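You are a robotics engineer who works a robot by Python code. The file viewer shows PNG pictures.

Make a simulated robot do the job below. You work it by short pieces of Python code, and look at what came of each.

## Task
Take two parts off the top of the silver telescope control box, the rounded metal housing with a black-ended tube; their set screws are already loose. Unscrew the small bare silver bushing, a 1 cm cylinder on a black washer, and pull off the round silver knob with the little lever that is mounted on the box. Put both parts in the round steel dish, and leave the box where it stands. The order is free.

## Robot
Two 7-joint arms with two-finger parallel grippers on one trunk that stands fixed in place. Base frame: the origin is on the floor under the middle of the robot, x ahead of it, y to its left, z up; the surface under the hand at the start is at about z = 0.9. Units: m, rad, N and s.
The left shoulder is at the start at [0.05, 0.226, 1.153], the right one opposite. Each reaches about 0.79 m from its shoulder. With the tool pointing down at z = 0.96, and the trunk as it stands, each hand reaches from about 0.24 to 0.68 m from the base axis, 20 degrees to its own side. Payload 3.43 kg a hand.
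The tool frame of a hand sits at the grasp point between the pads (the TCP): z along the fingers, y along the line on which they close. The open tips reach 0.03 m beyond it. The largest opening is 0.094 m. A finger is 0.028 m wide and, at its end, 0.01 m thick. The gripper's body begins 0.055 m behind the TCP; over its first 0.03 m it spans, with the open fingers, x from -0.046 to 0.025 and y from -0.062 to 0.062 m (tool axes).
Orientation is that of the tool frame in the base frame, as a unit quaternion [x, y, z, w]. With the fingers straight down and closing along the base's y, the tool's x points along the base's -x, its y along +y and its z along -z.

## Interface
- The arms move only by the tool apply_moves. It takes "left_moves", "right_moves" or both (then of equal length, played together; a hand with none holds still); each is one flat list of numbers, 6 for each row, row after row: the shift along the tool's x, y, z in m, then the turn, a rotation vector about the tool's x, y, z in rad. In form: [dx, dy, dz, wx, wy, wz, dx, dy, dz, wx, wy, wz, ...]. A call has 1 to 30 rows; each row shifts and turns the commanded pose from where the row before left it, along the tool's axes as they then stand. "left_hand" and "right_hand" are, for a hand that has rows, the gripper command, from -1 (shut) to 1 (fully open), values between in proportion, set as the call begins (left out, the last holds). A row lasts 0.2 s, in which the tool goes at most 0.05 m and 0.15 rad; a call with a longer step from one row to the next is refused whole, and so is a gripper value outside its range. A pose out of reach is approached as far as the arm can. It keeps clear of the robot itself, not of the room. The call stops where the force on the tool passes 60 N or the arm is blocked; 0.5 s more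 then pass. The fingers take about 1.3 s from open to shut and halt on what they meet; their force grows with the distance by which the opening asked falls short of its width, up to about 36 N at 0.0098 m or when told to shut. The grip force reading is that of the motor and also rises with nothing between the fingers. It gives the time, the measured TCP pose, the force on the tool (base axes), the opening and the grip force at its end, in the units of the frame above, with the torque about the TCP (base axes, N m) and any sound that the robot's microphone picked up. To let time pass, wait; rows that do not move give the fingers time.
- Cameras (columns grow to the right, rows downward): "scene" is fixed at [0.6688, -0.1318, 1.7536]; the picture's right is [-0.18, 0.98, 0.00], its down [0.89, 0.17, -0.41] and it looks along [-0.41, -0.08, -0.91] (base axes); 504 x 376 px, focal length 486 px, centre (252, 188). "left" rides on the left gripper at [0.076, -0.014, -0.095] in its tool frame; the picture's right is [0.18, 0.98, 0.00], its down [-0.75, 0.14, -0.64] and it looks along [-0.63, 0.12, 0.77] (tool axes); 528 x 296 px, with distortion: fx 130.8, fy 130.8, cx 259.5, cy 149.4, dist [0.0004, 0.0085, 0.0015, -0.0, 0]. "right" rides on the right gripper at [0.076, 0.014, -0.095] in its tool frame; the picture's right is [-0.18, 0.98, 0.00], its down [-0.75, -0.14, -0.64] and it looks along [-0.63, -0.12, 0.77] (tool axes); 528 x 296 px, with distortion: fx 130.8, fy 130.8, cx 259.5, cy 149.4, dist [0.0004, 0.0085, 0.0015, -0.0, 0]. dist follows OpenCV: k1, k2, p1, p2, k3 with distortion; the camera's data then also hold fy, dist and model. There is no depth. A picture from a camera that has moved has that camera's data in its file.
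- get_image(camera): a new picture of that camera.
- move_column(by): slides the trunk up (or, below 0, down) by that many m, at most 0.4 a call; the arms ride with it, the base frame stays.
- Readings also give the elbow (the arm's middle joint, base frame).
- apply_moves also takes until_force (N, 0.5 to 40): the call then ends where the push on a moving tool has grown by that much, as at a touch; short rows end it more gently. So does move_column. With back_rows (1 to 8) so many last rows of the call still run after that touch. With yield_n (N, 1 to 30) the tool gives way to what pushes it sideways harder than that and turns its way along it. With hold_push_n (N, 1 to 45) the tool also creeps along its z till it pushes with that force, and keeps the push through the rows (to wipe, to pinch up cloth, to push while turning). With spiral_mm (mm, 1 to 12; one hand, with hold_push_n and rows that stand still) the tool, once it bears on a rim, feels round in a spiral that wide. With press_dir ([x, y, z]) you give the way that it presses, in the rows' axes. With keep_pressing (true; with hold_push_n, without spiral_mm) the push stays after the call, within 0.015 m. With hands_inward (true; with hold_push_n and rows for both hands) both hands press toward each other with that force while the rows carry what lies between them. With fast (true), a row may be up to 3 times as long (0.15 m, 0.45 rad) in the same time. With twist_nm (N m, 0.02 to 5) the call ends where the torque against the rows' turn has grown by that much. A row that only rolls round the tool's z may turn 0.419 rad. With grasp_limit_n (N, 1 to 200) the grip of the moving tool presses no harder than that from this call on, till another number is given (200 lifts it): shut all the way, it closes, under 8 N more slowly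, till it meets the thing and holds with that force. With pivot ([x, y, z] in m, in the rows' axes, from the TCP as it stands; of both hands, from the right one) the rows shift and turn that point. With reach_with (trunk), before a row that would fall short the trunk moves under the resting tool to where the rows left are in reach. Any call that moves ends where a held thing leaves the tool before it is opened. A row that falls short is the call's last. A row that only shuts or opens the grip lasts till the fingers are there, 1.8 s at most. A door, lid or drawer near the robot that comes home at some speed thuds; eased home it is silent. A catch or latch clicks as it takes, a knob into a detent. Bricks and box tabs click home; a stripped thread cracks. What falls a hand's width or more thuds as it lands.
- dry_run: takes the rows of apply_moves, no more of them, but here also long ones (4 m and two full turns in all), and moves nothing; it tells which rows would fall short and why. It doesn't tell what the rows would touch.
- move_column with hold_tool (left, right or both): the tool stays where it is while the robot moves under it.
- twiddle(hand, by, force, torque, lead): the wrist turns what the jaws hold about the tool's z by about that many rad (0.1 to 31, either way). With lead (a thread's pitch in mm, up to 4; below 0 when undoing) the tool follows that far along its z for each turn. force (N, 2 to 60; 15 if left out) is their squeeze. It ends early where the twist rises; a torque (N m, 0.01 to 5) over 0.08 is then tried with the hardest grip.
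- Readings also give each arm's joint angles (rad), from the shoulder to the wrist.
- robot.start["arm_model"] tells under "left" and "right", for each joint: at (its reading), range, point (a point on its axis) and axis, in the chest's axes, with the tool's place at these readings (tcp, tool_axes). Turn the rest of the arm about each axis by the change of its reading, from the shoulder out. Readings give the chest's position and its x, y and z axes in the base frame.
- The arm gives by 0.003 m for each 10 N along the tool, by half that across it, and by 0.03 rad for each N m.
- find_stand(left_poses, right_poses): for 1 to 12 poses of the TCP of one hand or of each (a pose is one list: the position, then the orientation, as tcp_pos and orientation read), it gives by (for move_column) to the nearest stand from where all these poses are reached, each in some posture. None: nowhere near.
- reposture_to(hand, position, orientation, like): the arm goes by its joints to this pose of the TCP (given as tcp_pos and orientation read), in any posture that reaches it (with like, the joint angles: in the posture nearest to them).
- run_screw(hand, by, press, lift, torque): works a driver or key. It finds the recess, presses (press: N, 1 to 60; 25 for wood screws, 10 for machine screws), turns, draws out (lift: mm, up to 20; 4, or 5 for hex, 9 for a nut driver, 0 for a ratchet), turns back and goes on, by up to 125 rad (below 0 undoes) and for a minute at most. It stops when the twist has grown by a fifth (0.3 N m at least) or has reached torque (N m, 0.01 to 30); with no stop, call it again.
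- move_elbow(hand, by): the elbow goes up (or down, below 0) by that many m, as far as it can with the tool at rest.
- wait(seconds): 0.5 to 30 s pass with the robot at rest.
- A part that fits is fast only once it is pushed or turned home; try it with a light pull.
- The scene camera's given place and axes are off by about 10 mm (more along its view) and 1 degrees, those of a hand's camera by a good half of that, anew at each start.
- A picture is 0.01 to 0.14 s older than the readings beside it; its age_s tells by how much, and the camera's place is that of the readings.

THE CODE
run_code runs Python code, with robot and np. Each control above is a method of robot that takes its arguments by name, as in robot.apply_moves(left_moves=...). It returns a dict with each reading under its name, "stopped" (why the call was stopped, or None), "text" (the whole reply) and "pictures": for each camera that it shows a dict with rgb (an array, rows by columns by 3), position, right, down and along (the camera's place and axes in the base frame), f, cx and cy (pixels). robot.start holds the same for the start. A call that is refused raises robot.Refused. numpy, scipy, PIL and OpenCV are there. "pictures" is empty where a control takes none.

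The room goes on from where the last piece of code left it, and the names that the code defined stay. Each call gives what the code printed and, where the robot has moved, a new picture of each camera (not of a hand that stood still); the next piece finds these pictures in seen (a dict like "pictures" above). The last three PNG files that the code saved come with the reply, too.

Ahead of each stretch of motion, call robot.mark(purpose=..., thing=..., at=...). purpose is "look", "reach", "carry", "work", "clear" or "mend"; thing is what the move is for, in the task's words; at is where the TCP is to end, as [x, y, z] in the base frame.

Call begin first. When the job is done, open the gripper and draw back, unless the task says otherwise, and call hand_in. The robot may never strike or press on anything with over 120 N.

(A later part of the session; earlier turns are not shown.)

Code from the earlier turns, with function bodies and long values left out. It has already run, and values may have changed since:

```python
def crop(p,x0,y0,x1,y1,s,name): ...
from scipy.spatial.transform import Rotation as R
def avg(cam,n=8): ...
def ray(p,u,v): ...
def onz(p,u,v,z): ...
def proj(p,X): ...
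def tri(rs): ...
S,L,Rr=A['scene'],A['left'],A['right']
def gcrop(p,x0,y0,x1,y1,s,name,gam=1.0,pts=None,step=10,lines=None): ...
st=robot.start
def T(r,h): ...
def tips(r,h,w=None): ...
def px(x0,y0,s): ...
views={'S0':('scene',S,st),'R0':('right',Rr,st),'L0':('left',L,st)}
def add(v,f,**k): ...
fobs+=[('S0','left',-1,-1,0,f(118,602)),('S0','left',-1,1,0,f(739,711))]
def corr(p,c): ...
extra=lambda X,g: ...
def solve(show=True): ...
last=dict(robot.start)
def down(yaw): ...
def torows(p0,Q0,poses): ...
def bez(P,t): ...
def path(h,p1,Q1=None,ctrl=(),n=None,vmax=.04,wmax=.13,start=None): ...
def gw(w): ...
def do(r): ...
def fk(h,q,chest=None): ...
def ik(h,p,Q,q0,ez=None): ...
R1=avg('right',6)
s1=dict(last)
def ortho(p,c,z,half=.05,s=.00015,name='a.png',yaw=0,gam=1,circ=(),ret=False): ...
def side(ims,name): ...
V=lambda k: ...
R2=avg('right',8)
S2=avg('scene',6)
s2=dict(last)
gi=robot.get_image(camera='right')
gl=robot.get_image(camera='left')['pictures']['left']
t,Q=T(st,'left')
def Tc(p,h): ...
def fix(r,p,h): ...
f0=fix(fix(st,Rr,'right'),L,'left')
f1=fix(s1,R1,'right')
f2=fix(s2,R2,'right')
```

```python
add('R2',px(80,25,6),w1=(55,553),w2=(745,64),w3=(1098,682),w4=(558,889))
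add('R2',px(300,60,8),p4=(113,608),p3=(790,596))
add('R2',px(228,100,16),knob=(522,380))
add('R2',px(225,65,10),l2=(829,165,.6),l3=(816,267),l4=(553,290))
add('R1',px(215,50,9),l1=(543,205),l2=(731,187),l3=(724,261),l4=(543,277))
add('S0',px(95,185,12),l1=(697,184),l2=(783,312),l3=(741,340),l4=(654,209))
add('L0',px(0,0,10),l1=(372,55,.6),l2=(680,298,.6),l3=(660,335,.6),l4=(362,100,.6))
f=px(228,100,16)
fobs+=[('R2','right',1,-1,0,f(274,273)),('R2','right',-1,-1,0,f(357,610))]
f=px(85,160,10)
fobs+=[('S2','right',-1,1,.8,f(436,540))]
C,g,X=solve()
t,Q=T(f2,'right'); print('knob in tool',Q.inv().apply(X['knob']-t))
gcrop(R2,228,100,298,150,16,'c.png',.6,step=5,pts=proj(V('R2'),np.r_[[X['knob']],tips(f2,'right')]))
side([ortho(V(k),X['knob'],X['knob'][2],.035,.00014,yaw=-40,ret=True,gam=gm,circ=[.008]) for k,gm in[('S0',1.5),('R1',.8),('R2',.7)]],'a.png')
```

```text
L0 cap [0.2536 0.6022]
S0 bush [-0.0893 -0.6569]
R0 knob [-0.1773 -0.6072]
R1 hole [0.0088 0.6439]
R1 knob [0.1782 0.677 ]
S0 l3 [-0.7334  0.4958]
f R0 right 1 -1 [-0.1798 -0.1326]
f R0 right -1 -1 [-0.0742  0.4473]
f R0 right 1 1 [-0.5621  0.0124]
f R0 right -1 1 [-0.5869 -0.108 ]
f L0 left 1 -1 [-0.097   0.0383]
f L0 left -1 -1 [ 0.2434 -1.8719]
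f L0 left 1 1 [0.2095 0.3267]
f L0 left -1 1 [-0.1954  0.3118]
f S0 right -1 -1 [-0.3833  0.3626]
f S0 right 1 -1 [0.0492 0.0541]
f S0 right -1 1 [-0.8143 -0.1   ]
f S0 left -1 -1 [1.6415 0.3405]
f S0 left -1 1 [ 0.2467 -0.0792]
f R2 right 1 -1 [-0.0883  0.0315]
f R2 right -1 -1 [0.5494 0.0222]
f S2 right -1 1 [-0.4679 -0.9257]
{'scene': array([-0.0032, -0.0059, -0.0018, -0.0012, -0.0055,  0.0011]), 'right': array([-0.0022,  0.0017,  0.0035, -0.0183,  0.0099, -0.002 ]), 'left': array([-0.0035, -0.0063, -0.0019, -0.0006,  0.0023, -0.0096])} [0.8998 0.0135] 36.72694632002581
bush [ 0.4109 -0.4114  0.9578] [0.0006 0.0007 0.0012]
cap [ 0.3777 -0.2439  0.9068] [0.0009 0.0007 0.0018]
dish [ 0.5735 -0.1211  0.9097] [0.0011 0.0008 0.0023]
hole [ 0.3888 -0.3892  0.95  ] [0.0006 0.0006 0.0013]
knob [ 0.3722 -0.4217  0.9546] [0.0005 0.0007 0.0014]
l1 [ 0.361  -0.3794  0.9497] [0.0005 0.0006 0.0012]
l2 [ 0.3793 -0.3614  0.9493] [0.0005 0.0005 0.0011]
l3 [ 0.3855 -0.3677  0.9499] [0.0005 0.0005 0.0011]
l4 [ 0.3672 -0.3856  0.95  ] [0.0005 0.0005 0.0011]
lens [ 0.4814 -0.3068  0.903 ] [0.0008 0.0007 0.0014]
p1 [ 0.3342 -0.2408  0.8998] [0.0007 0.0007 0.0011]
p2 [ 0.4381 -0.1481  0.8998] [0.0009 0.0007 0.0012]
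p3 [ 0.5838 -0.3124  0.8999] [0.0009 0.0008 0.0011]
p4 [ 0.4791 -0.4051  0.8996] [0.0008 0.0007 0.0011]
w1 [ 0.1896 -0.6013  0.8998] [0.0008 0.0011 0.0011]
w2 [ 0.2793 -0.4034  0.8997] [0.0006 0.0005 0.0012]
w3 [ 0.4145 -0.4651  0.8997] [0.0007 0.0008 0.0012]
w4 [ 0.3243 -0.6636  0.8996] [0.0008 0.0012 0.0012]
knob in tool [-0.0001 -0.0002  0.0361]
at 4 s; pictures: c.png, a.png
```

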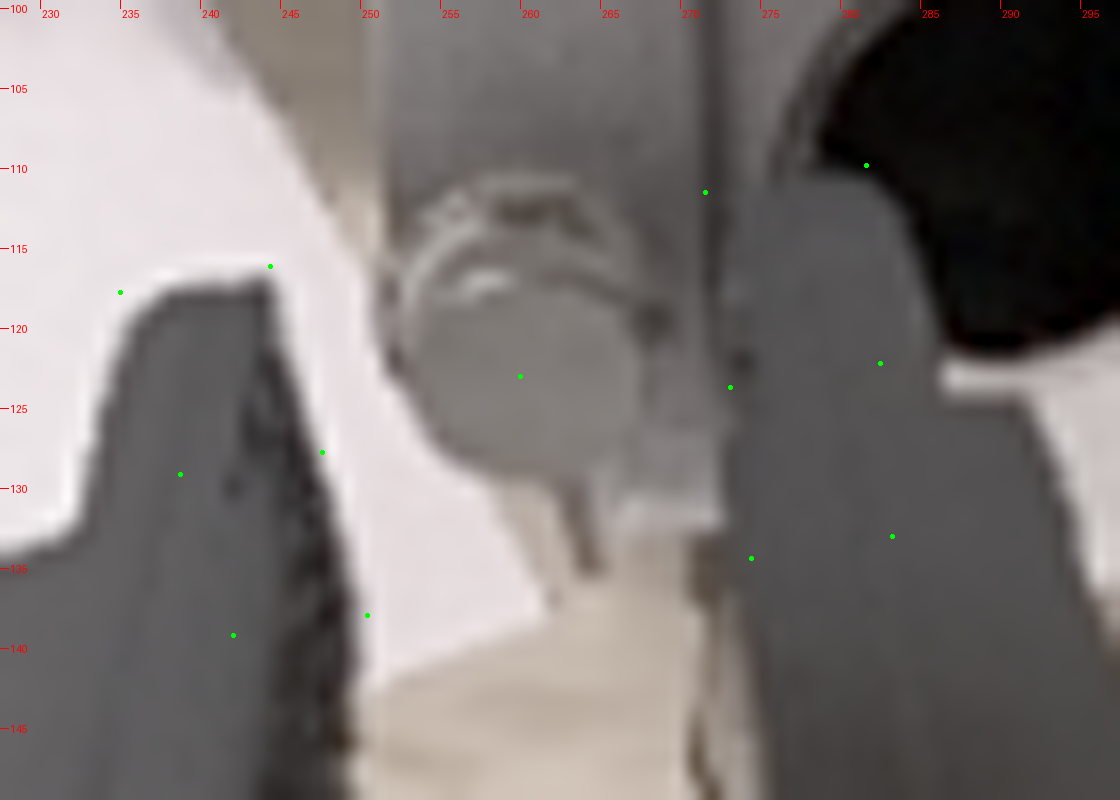

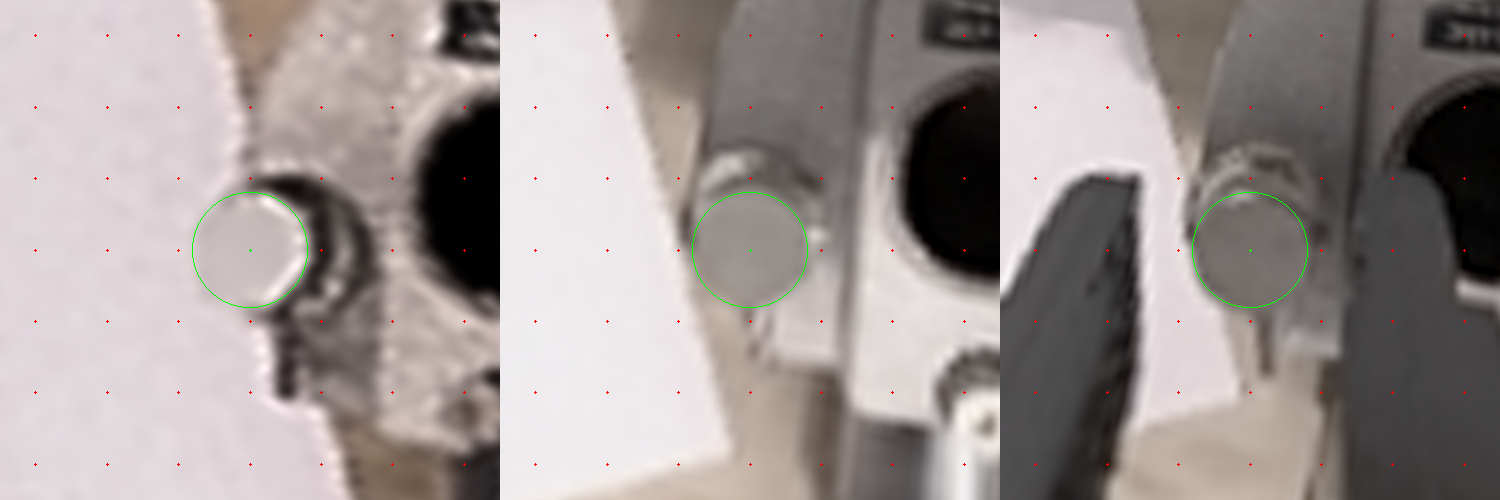

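```python
def zrows(ds): return [float(v) for d in ds for v in (0,0,d/1000,0,0,0)]
def brief(r,h='right'):
    last.update(r)
    print({k:r[k] for k in r if k in('stopped','t') or k.startswith(h) or 'sound' in k})
    extra_=[l for l in r['text'].split('\n') if not l.startswith(('left_','right_','t:','chest','trunk'))]; print(extra_)
    return r
def cur(h='right'):
    return Tc(robot.get_image(camera=h)['pictures'][h],h)
robot.mark(purpose='reach',thing='round silver knob with the little lever',at=[.3722,-.4217,.979])
r=brief(robot.apply_moves(right_moves=zrows([3,3,2,1.5,1,.7,.7,.7,.7,.7,.7]),right_hand=gw(.023),until_force=2.5))
R3=avg('right',6); print(Tc(R3,'right')[0])
gcrop(R3,225,65,345,175,9,'a.png',.7)
```

```text
{'stopped': "stopped in row 5 (right hand): the force on the tool changed by as much as was asked; the commanded pose now lies on the row's line, as far along as the tool got", 't': 5.8, 'right_tcp_pos': [0.3718, -0.4193, 0.9823], 'right_orientation': [0.342, 0.94, -0.003, 0.0], 'right_wrist_force': [0.3, -0.8, 0.3], 'right_torque': [-0.01, 0.0, 0.04], 'right_grip_width': 0.023, 'right_grasp_force': 0.1, 'right_joint angles': [1.173, 1.468, -1.084, 1.916, -1.581, 1.672, -2.009], 'right_elbow': [0.0973, -0.5263, 1.1454], "right joints allow a turn about the tool's z of": [4.887, -0.873]}
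["right joints allow a turn about the tool's z of: [4.887, -0.873]", "stopped in row 5 (right hand): the force on the tool changed by as much as was asked; the commanded pose now lies on the row's line, as far along as the tool got"]
[ 0.3718 -0.4219  0.9821]
at 6 s; pictures: scene, right, a.png
```

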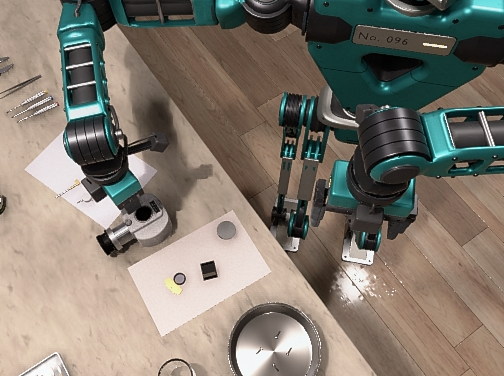

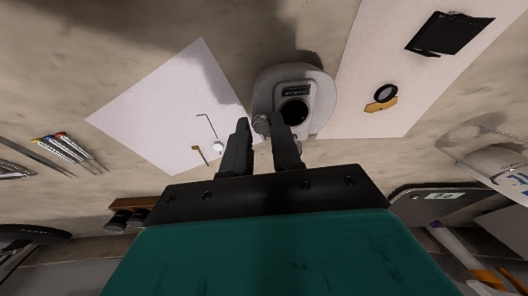

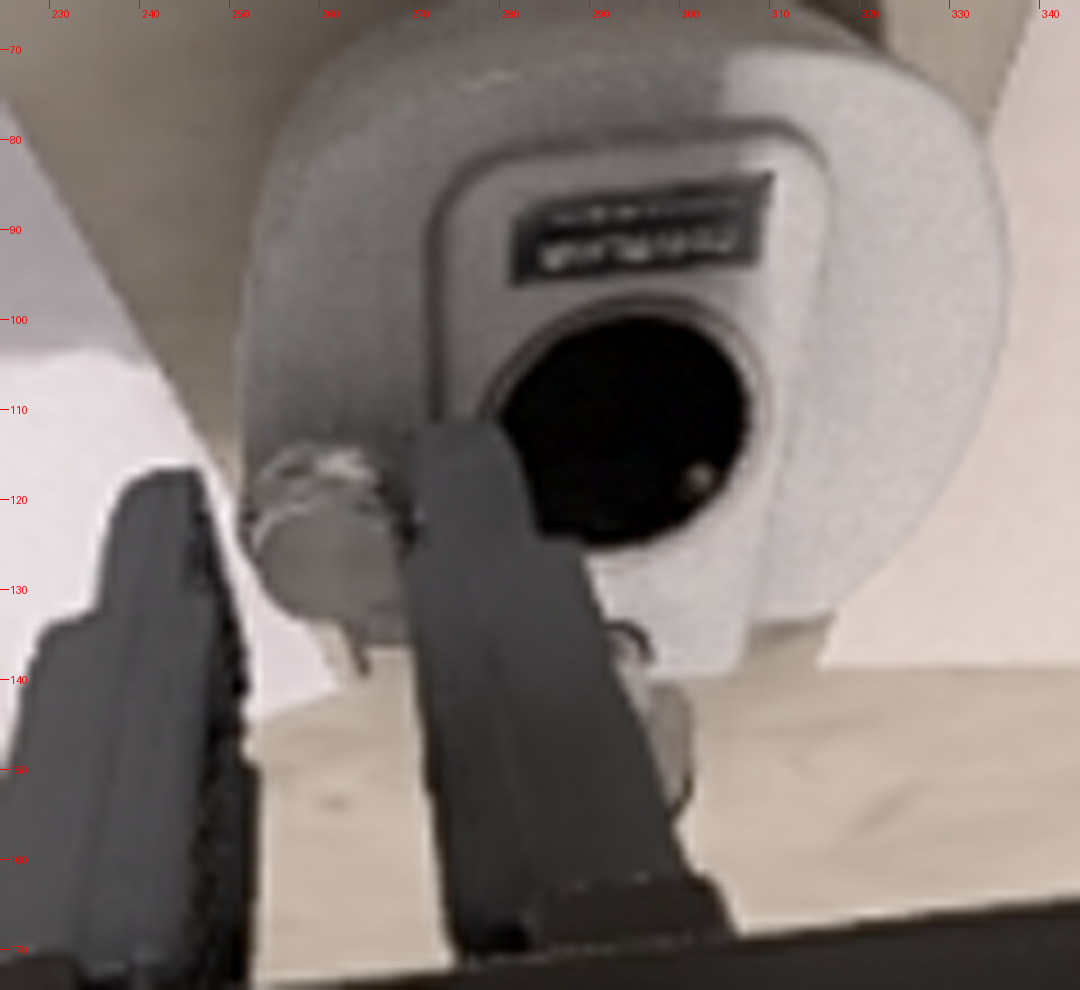

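```python
r=brief(robot.apply_moves(right_moves=zrows([.5,.6,.6,.6,.6,.6,.5]),right_hand=gw(.0195),until_force=4))
R4=avg('right',6); print(Tc(R4,'right')[0])
gcrop(R4,225,65,345,175,9,'a.png',.7)
S4=avg('scene',6); gcrop(S4,85,160,185,260,10,'b.png',.8)
```

```text
{'stopped': "stopped in row 5 (right hand): the force on the tool changed by as much as was asked; the commanded pose now lies on the row's line, as far along as the tool got", 't': 7.3, 'right_tcp_pos': [0.3718, -0.4192, 0.9823], 'right_orientation': [0.342, 0.94, -0.003, 0.0], 'right_wrist_force': [-0.4, 0.1, 1.3], 'right_torque': [0.01, 0.01, -0.02], 'right_grip_width': 0.0189, 'right_grasp_force': 0.1, 'right_joint angles': [1.173, 1.468, -1.084, 1.916, -1.58, 1.672, -2.009], 'right_elbow': [0.0973, -0.5263, 1.1454], "right joints allow a turn about the tool's z of": [4.887, -0.873]}
["right joints allow a turn about the tool's z of: [4.887, -0.873]", "stopped in row 5 (right hand): the force on the tool changed by as much as was asked; the commanded pose now lies on the row's line, as far along as the tool got"]
[ 0.3718 -0.4219  0.982 ]
at 7 s; pictures: scene, right, a.png, b.png
```

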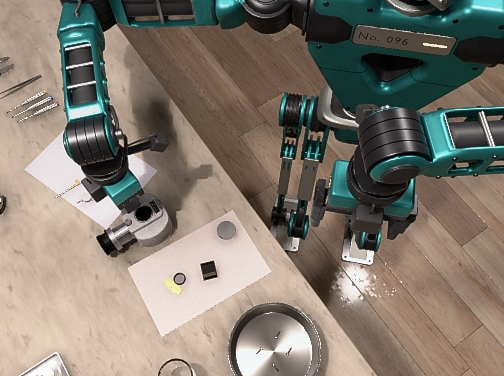

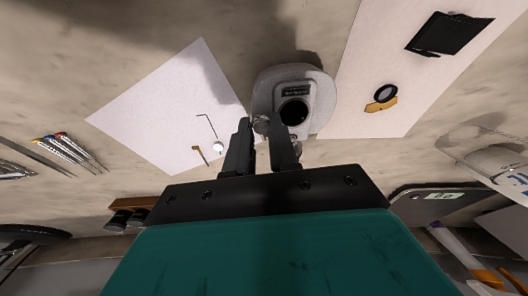

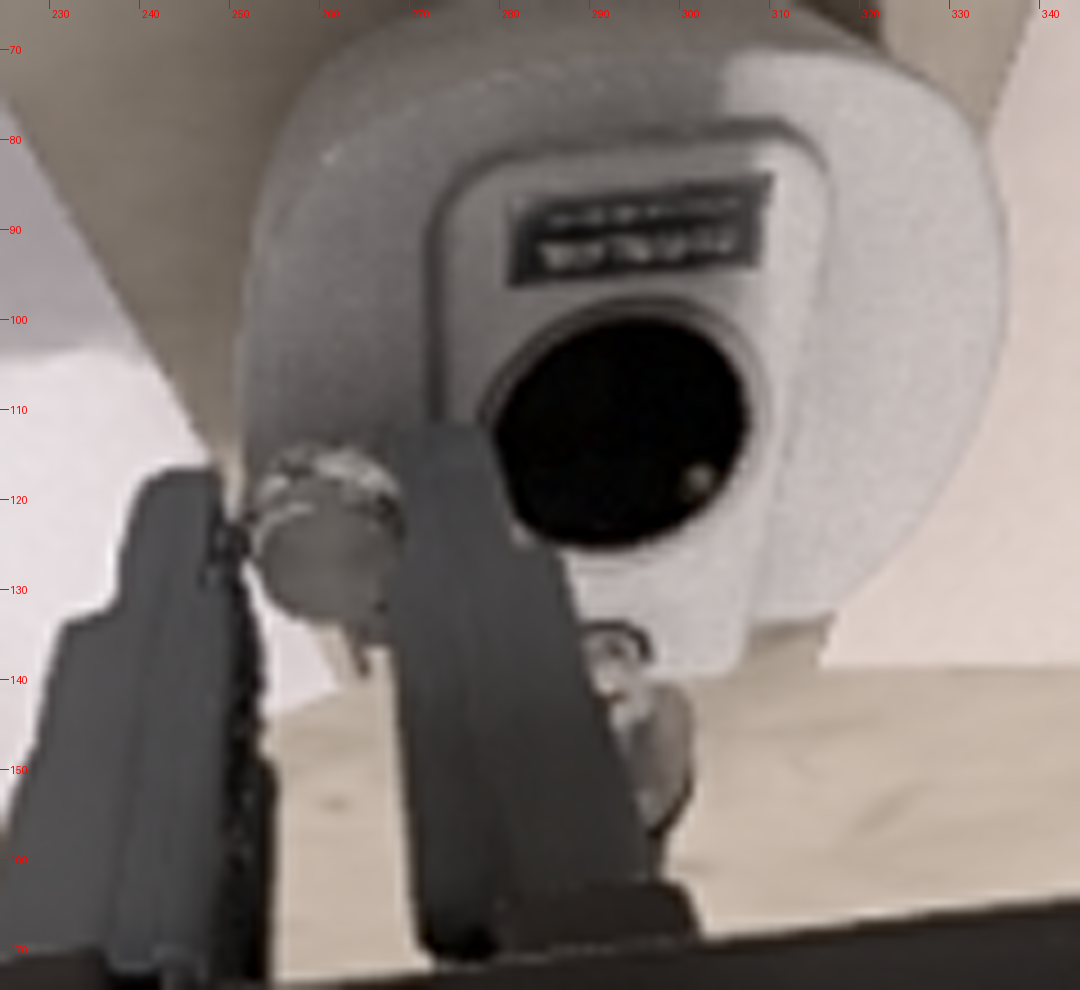

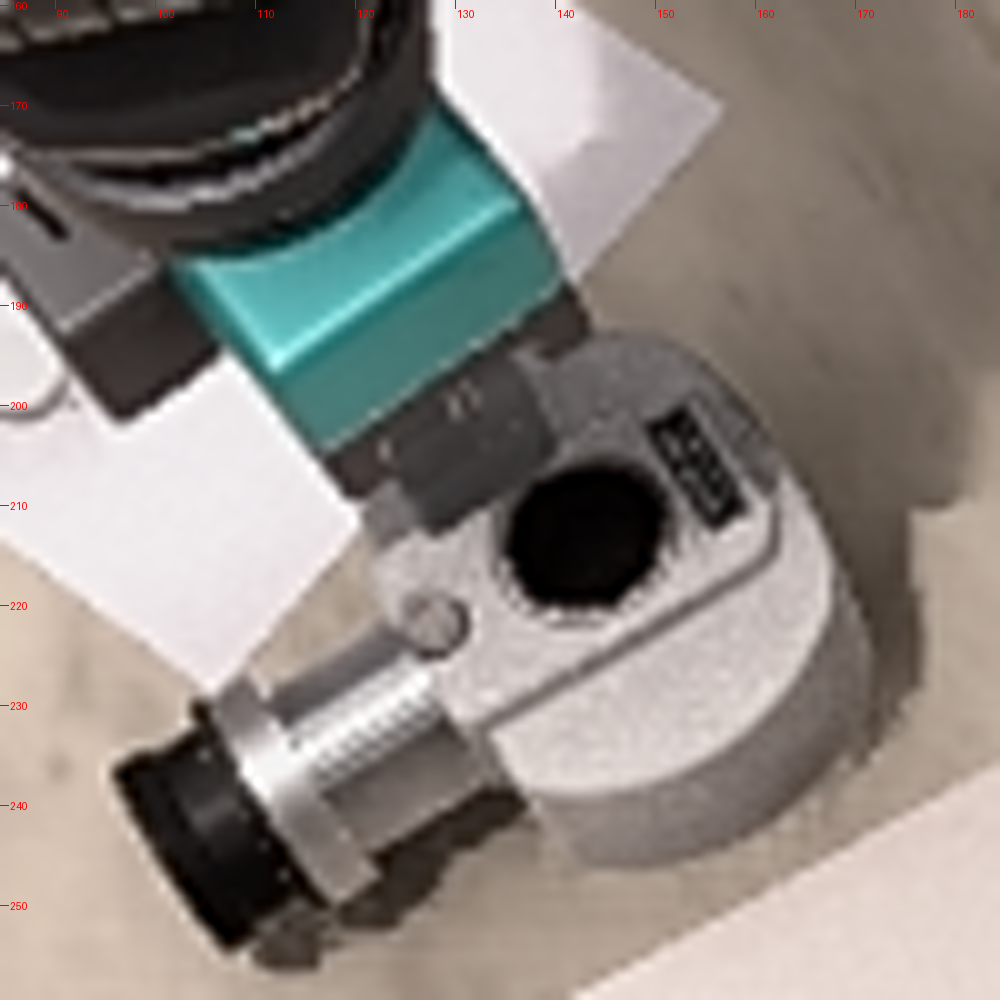

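```python
robot.mark(purpose='work',thing='round silver knob with the little lever',at=[.372,-.4217,1.0])
r=brief(robot.apply_moves(right_moves=zrows([-.3,0,0]),right_hand=-1,grasp_limit_n=30))
R5=avg('right',4); print(Tc(R5,'right')[0])
if r['right_grip_width']>.011:
    r=brief(robot.apply_moves(right_moves=zrows([-1,-1,-1,-1]),until_force=10))
R6=avg('right',6); print(Tc(R6,'right')[0])
gcrop(R5,225,65,345,175,9,'c.png',.7)
gcrop(R6,225,65,345,175,9,'a.png',.7)
S6=avg('scene',6); gcrop(S6,85,160,185,260,10,'b.png',.8)
```

```text
{'stopped': None, 't': 8.2, 'right_tcp_pos': [0.3718, -0.4191, 0.9823], 'right_orientation': [0.342, 0.94, -0.003, 0.0], 'right_wrist_force': [0.6, 0.0, -0.2], 'right_mean force': [-0.1, 0.1, -0.06], 'right_torque': [0.01, 0.02, 0.01], 'right_grip_width': 0.0158, 'right_grasp_force': 27.2, 'right_joint angles': [1.173, 1.468, -1.084, 1.916, -1.58, 1.672, -2.009], 'right_elbow': [0.0973, -0.5263, 1.1454], "right joints allow a turn about the tool's z of": [4.887, -0.873]}
["right joints allow a turn about the tool's z of: [4.887, -0.873]"]
[ 0.3718 -0.4217  0.982 ]
{'stopped': None, 't': 9.3, 'right_tcp_pos': [0.3724, -0.4207, 0.987], 'right_orientation': [0.342, 0.94, -0.002, 0.0], 'right_wrist_force': [0.3, 0.2, 0.0], 'right_torque': [0.04, -0.01, 0.01], 'right_grip_width': 0.0158, 'right_grasp_force': 27.7, 'right_joint angles': [1.18, 1.464, -1.075, 1.913, -1.576, 1.686, -2.007], 'right_elbow': [0.1002, -0.5249, 1.1448], "right joints allow a turn about the tool's z of": [4.887, -0.873]}
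["right joints allow a turn about the tool's z of: [4.887, -0.873]", 'heard: pop']
[ 0.372  -0.4227  0.9864]
at 9 s; pictures: scene, right, c.png, a.png, b.png
```

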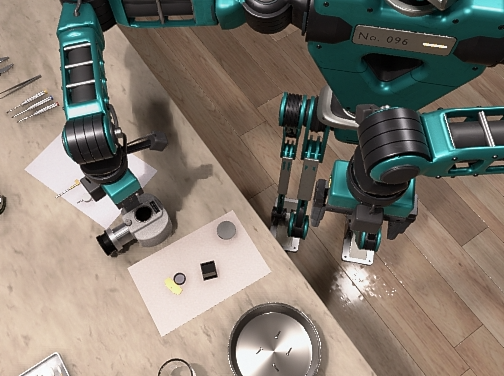

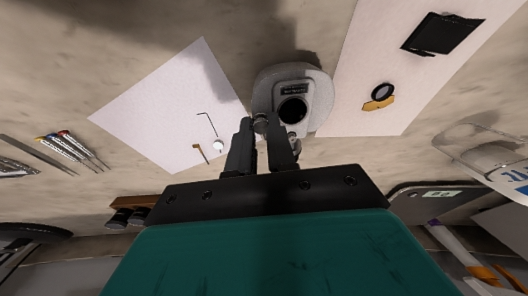

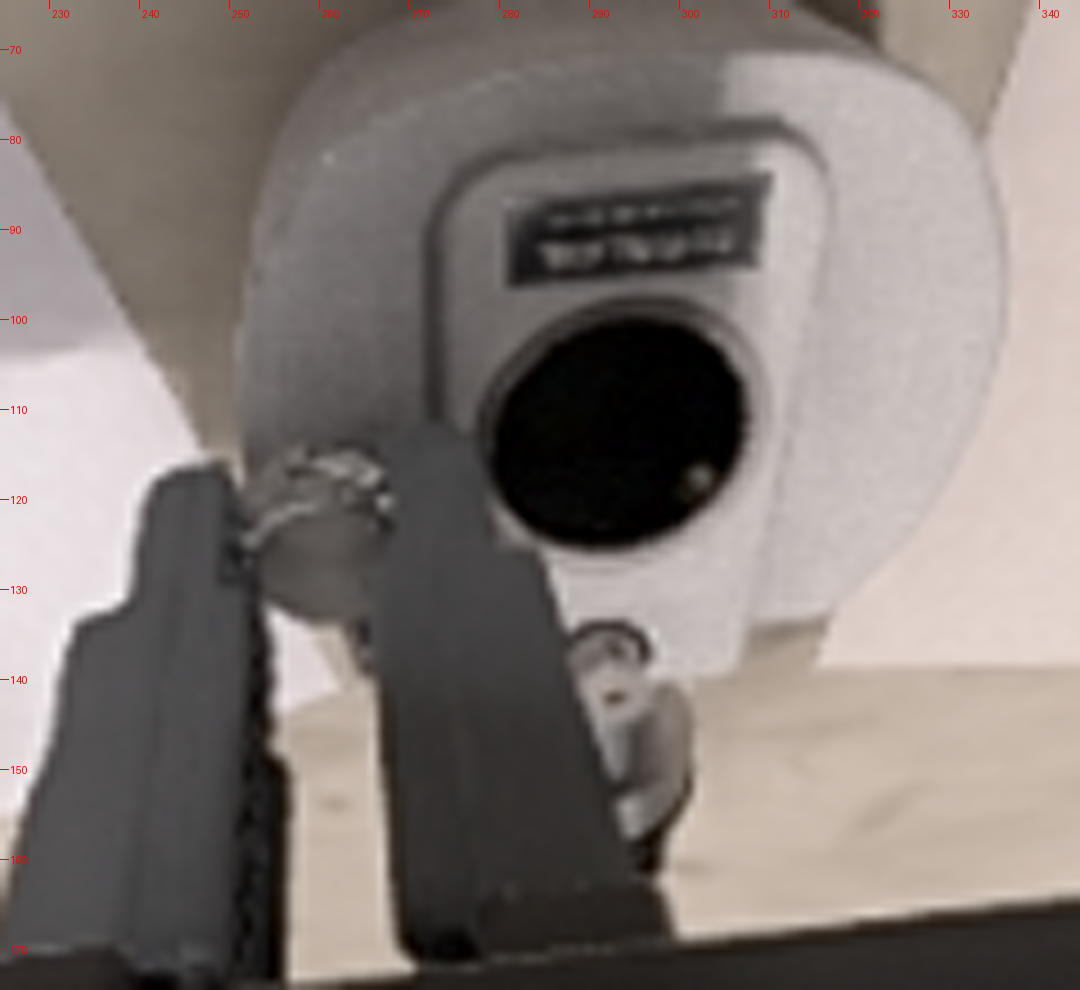

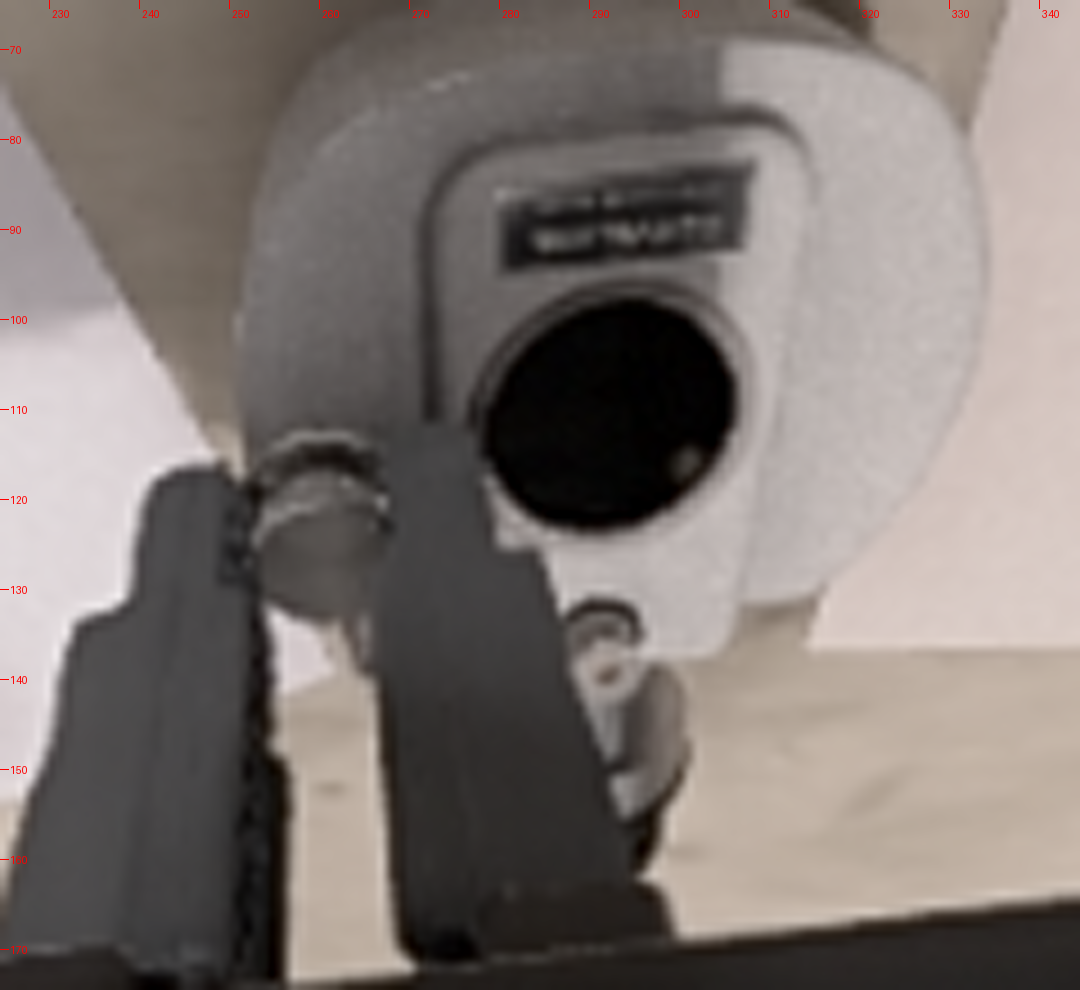

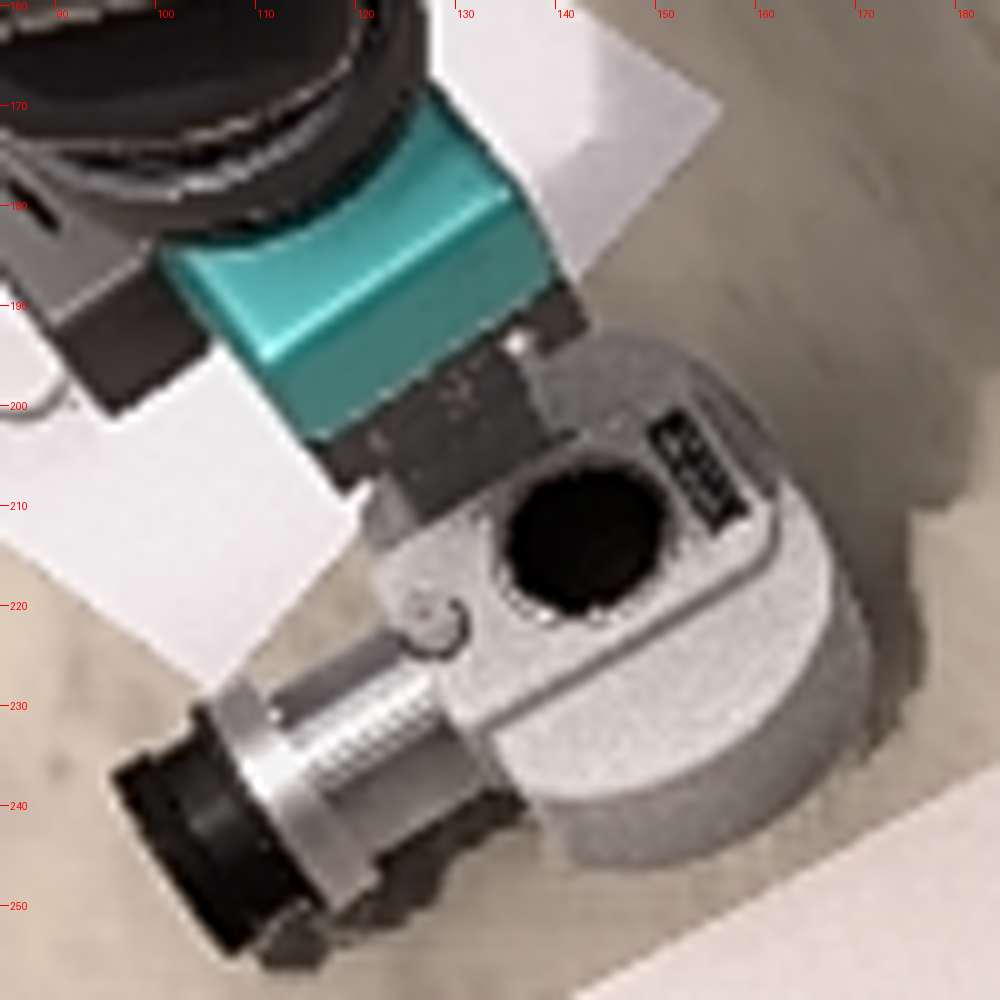

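```python
side([ortho(V(k),X['dish'],X['dish'][2],.09,.0003,ret=True) for k in('S0','L0')],'a.png')
gcrop(R1,380,0,528,220,5,'b.png',1)
print('beaker base',onz(V('R1'),418,118,.9),'bottle base',onz(V('R1'),440,133,.9))
print('beaker rim',tri([ray(V('S0'),176,376),ray(V('R1'),467,137)]))
views['R6']=('right',R6,fix(last,R6,'right')); views['S6']=('scene',S6,views['R6'][2])
for z in(.93,.935,.94): print(z,[onz(V('S0'),u,v,z)[:2] for u,v in[(228,350),(320.5,350),(274,302)]],[np.linalg.norm(onz(V('L0'),u,v,z)[:2]-X['dish'][:2]) for u,v in[(227,161.5),(245,153)]])
```

```text
beaker base [ 0.6396 -0.2635  0.9   ] bottle base [ 0.7164 -0.2455  0.9   ]
beaker rim (array([ 0.642 , -0.2604,  0.9674]), [np.float64(0.0014697729528614669), np.float64(0.0014697729528613597)])
0.93 [array([ 0.5876, -0.1945]), array([ 0.56  , -0.0469]), array([ 0.4976, -0.1339])] [np.float64(0.08020903268046452), np.float64(0.07281838759016569)]
0.935 [array([ 0.5881, -0.1941]), array([ 0.5607, -0.0474]), array([ 0.4986, -0.1339])] [np.float64(0.07510456202857063), np.float64(0.0709992110669679)]
0.94 [array([ 0.5885, -0.1938]), array([ 0.5613, -0.048 ]), array([ 0.4996, -0.1339])] [np.float64(0.07003776857553853), np.float64(0.06942428663609657)]
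at 9 s; pictures: a.png, b.png
```

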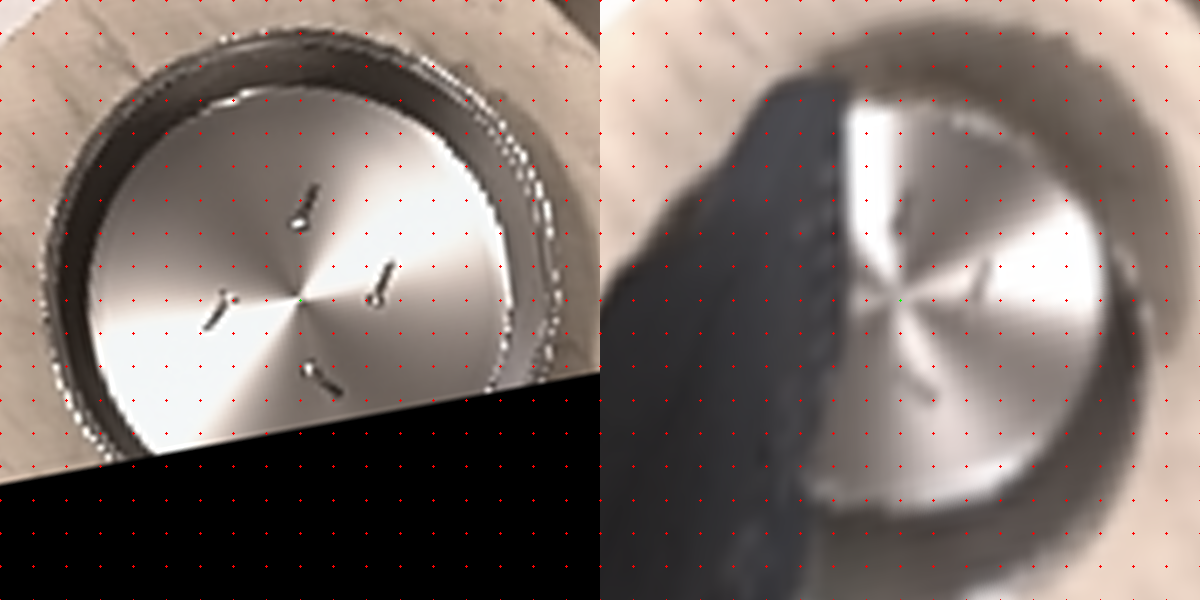

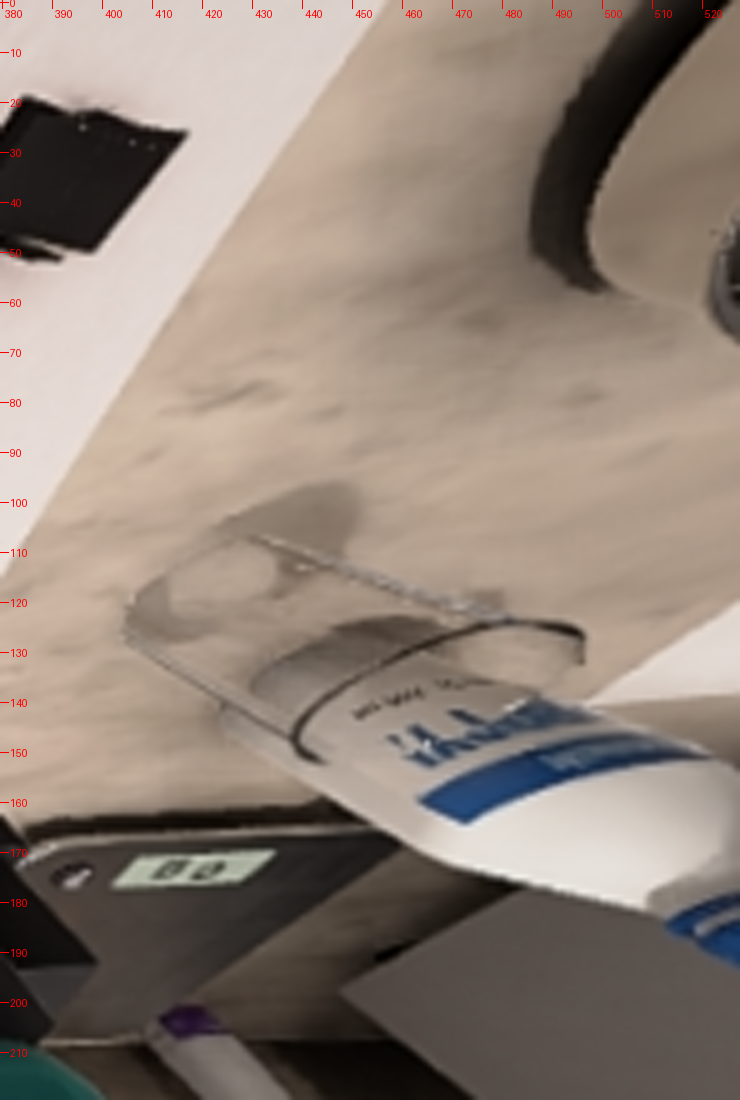

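```python
def poses_of(rows,start):
    p,Q=start; out=[]
    for r_ in np.reshape(rows,(-1,6)):
        p=p+Q.apply(r_[:3]); Q=Q*R.from_rotvec(r_[3:]); out.append((p,Q))
    return out
c0=cur(); up=zrows([-3,-6,-9]); c1=poses_of(up,c0)[-1]
D=np.array([.5735,-.121])
rows=up+path('right',[*D,.958],down(-42),ctrl=[[*c1[0][:2],1.05],[*D,1.06],[*D,1.02]],start=c1,vmax=.043)
for p,Q in poses_of(rows,c0): print(p,round(np.linalg.norm(p[:2]-D),3))
print(np.linalg.norm(np.reshape(rows,(-1,6))[:,:3],axis=1))
print(robot.dry_run(right_moves=rows+zrows([15]))['text'])
```

```text
[ 0.372  -0.4226  0.9894] 0.363
[ 0.372  -0.4226  0.9954] 0.363
[ 0.372  -0.4226  1.0044] 0.363
[ 0.3761 -0.4165  1.0147] 0.355
[ 0.3866 -0.4007  1.0231] 0.336
[ 0.4013 -0.3788  1.0296] 0.31
[ 0.419  -0.3523  1.0347] 0.278
[ 0.4389 -0.3224  1.0383] 0.242
[ 0.4604 -0.2903  1.0403] 0.204
[ 0.4826 -0.2571  1.0405] 0.164
[ 0.5047 -0.2239  1.0386] 0.124
[ 0.526 -0.192  1.034] 0.085
[ 0.5456 -0.1628  1.0259] 0.05
[ 0.5617 -0.1386  1.0122] 0.021
[ 0.5712 -0.1245  0.9915] 0.004
[ 0.5734 -0.1212  0.9712] 0.0
[ 0.5735 -0.121   0.958 ] 0.0
[0.003  0.006  0.009  0.0127 0.0208 0.0272 0.0323 0.0361 0.0387 0.0399
 0.0399 0.0386 0.0361 0.0322 0.0268 0.0207 0.0132]
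every row is in reach
at 9 s; pictures: scene
```

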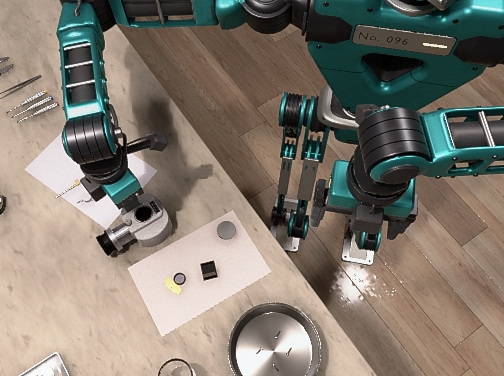

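```python
t,Q=T(f2,'right')
gcrop(S2,80,110,190,200,9,'a.png',.7,pts=proj(V('S2'),t+Q.apply([[.076,.014,-.095],[.11,.02,-.12],[.1,.04,-.11],[.1,-.005,-.11]])))
rows=up+path('right',[*D,.958],down(-45),ctrl=[[*c1[0][:2],1.035],[.56,-.30,1.02],[*D,1.04]],start=c1,vmax=.043)
LF=np.array([[x,y,z] for x in(.393,.421) for y in(-.105,-.088) for z in(1.117,1.15,1.2)]+[[.455,-.06,1.2]])
for p,Q in poses_of(rows,c0):
    H=p+Q.apply([[.076,.014,-.095],[.11,.02,-.12],[.1,.04,-.11],[.1,-.005,-.11],[.09,.014,-.135]])
    print(p,round(np.linalg.norm(p[:2]-D),3),round(np.min(np.linalg.norm(H[:,None]-LF[None],axis=2)),3))
print(np.linalg.norm(np.reshape(rows,(-1,6))[:,:3],axis=1).max())
print(robot.dry_run(right_moves=rows+zrows([15]))['text'])
```

```text
[ 0.372  -0.4226  0.9894] 0.363 0.235
[ 0.372  -0.4226  0.9954] 0.363 0.234
[ 0.372  -0.4226  1.0044] 0.363 0.234
[ 0.38   -0.4169  1.0134] 0.354 0.226
[ 0.3972 -0.4034  1.0186] 0.333 0.208
[ 0.4192 -0.3839  1.0218] 0.305 0.185
[ 0.4439 -0.3593  1.0237] 0.271 0.159
[ 0.4697 -0.3303  1.0246] 0.234 0.13
[ 0.4948 -0.2978  1.0244] 0.194 0.101
[ 0.5179 -0.2629  1.0229] 0.152 0.075
[ 0.5378 -0.2271  1.0197] 0.112 0.061
[ 0.5536 -0.1921  1.014 ] 0.074 0.061
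[ 0.5648 -0.1604  1.0047] 0.04 0.069
[ 0.5712 -0.1357  0.9902] 0.015 0.08
[ 0.5733 -0.1232  0.9718] 0.002 0.091
[ 0.5735 -0.121   0.958 ] 0.0 0.098
0.04187843900433824
every row is in reach
at 9 s; pictures: scene, a.png
```

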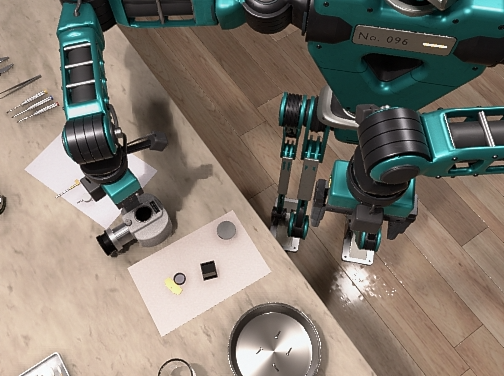

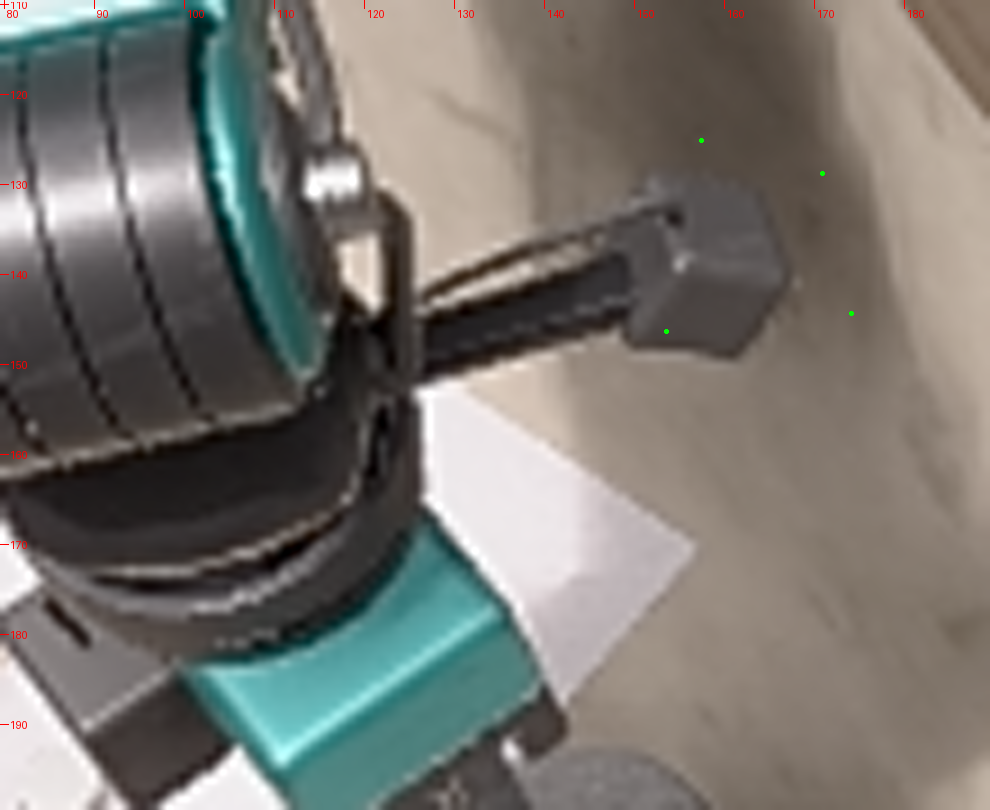

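```python
robot.mark(purpose='carry',thing='round silver knob with the little lever',at=[.5735,-.121,.945])
r=brief(robot.apply_moves(right_moves=rows))
R7=avg('right',6); S7=avg('scene',12); L7=avg('left',10); print(Tc(R7,'right')[0])
f7=fix(fix(last,R7,'right'),L7,'left')
views['R7']=('right',R7,f7); views['S7']=('scene',S7,f7); views['L7']=('left',L7,f7)
gcrop(R7,170,40,350,185,6,'a.png',.8,pts=proj(V('R7'),[X['dish']]))
gcrop(S7,95,185,180,260,12,'b.png',1.5)
gcrop(L7,0,0,100,90,10,'c.png',1.5)
```

```text
{'stopped': 'stopped in row 8 (right hand): the held thing left the tool; the commanded pose is now the measured one', 't': 11.4, 'right_tcp_pos': [0.455, -0.3461, 1.0274], 'right_orientation': [0.353, 0.935, -0.003, 0.002], 'right_wrist_force': [0.5, 0.2, -0.8], 'right_torque': [-0.01, 0.01, -0.02], 'right_grip_width': 0.0001, 'right_grasp_force': 19.4, 'right_joint angles': [1.354, 1.066, -1.075, 1.689, -1.651, 1.888, -1.836], 'right_elbow': [0.2079, -0.4838, 1.1278], "right joints allow a turn about the tool's z of": [4.712, -1.047]}
["right joints allow a turn about the tool's z of: [4.712, -1.047]", 'stopped in row 8 (right hand): the held thing left the tool; the commanded pose is now the measured one']
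[ 0.4559 -0.3482  1.0278]
at 11 s; pictures: scene, right, a.png, b.png, c.png
```

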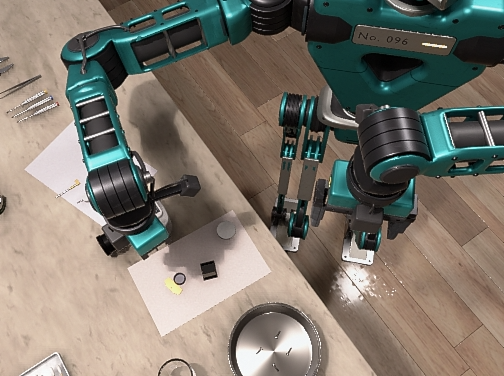

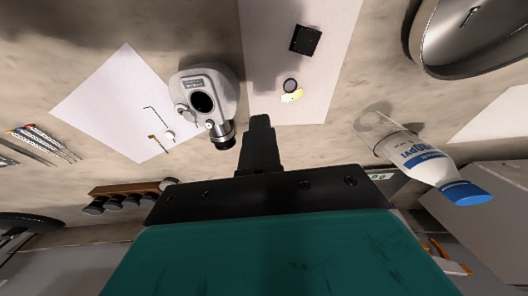

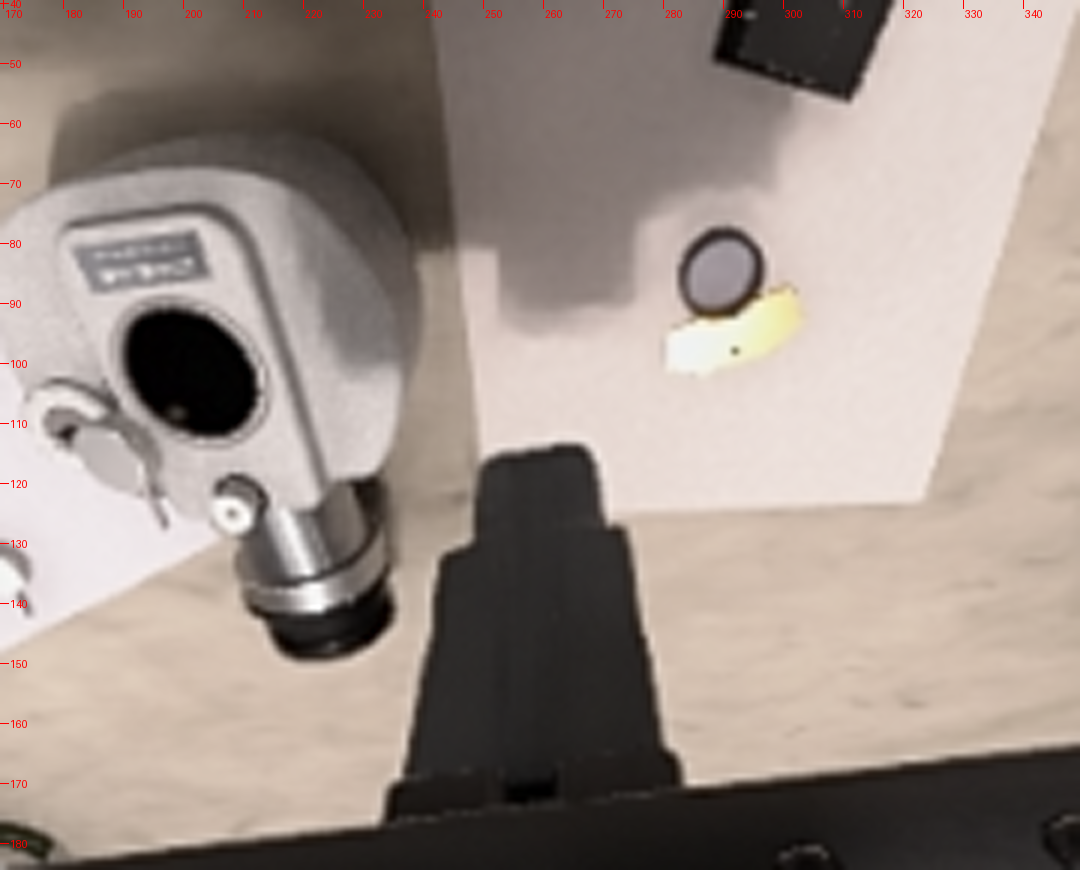

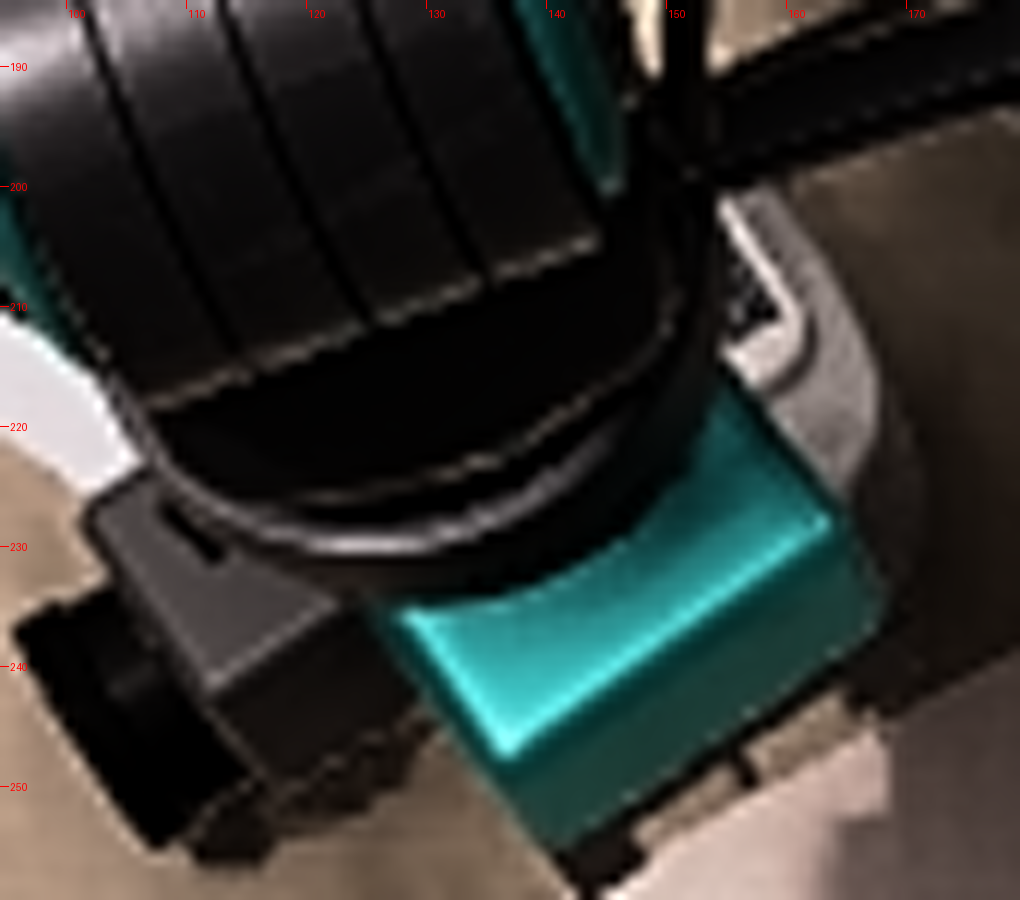

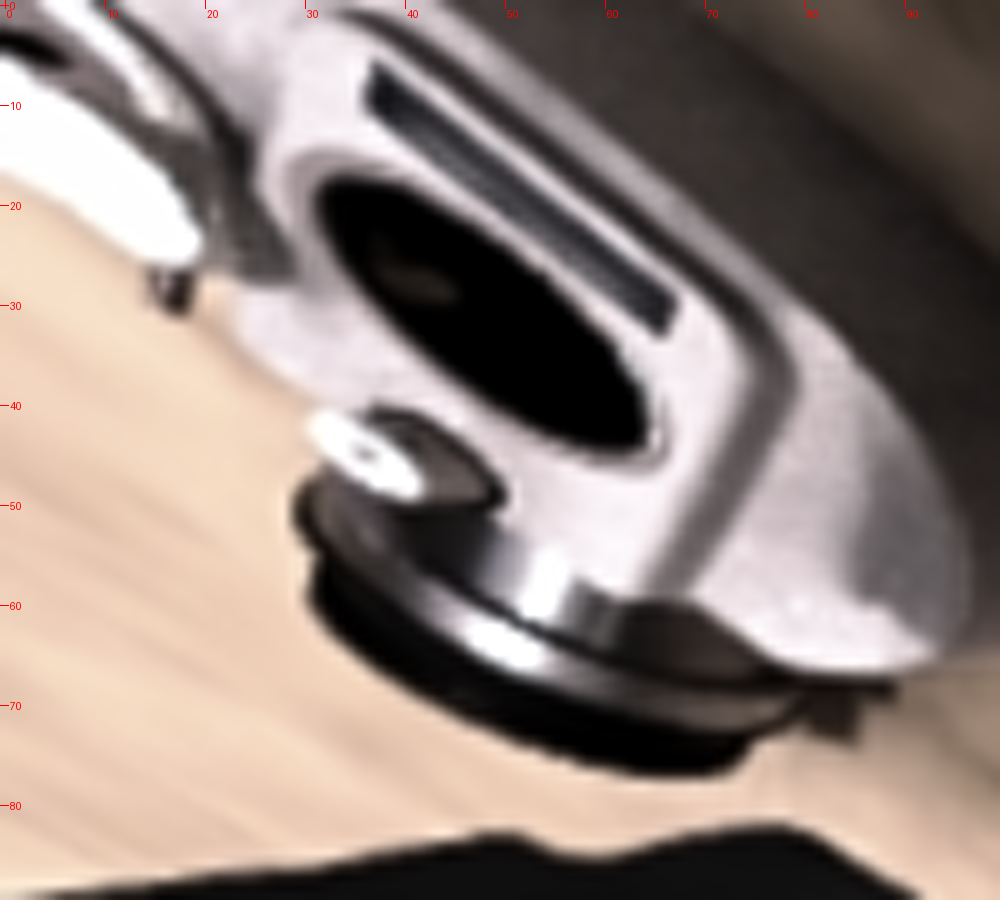

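```python
R7=avg('right',16); views['R7']=('right',R7,f7)
gcrop(R7,165,88,225,138,20,'a.png',1.8,step=5)
gcrop(L7,0,0,60,55,18,'b.png',1.0,step=5)
side([ortho(V(k),[.385,-.418],.958,.035,.00014,yaw=-45,ret=True,gam=gm) for k,gm in[('S0',1.5),('R7',1.8),('L7',1)]],'c.png')
```

```text
at 11 s; pictures: a.png, b.png, c.png
```

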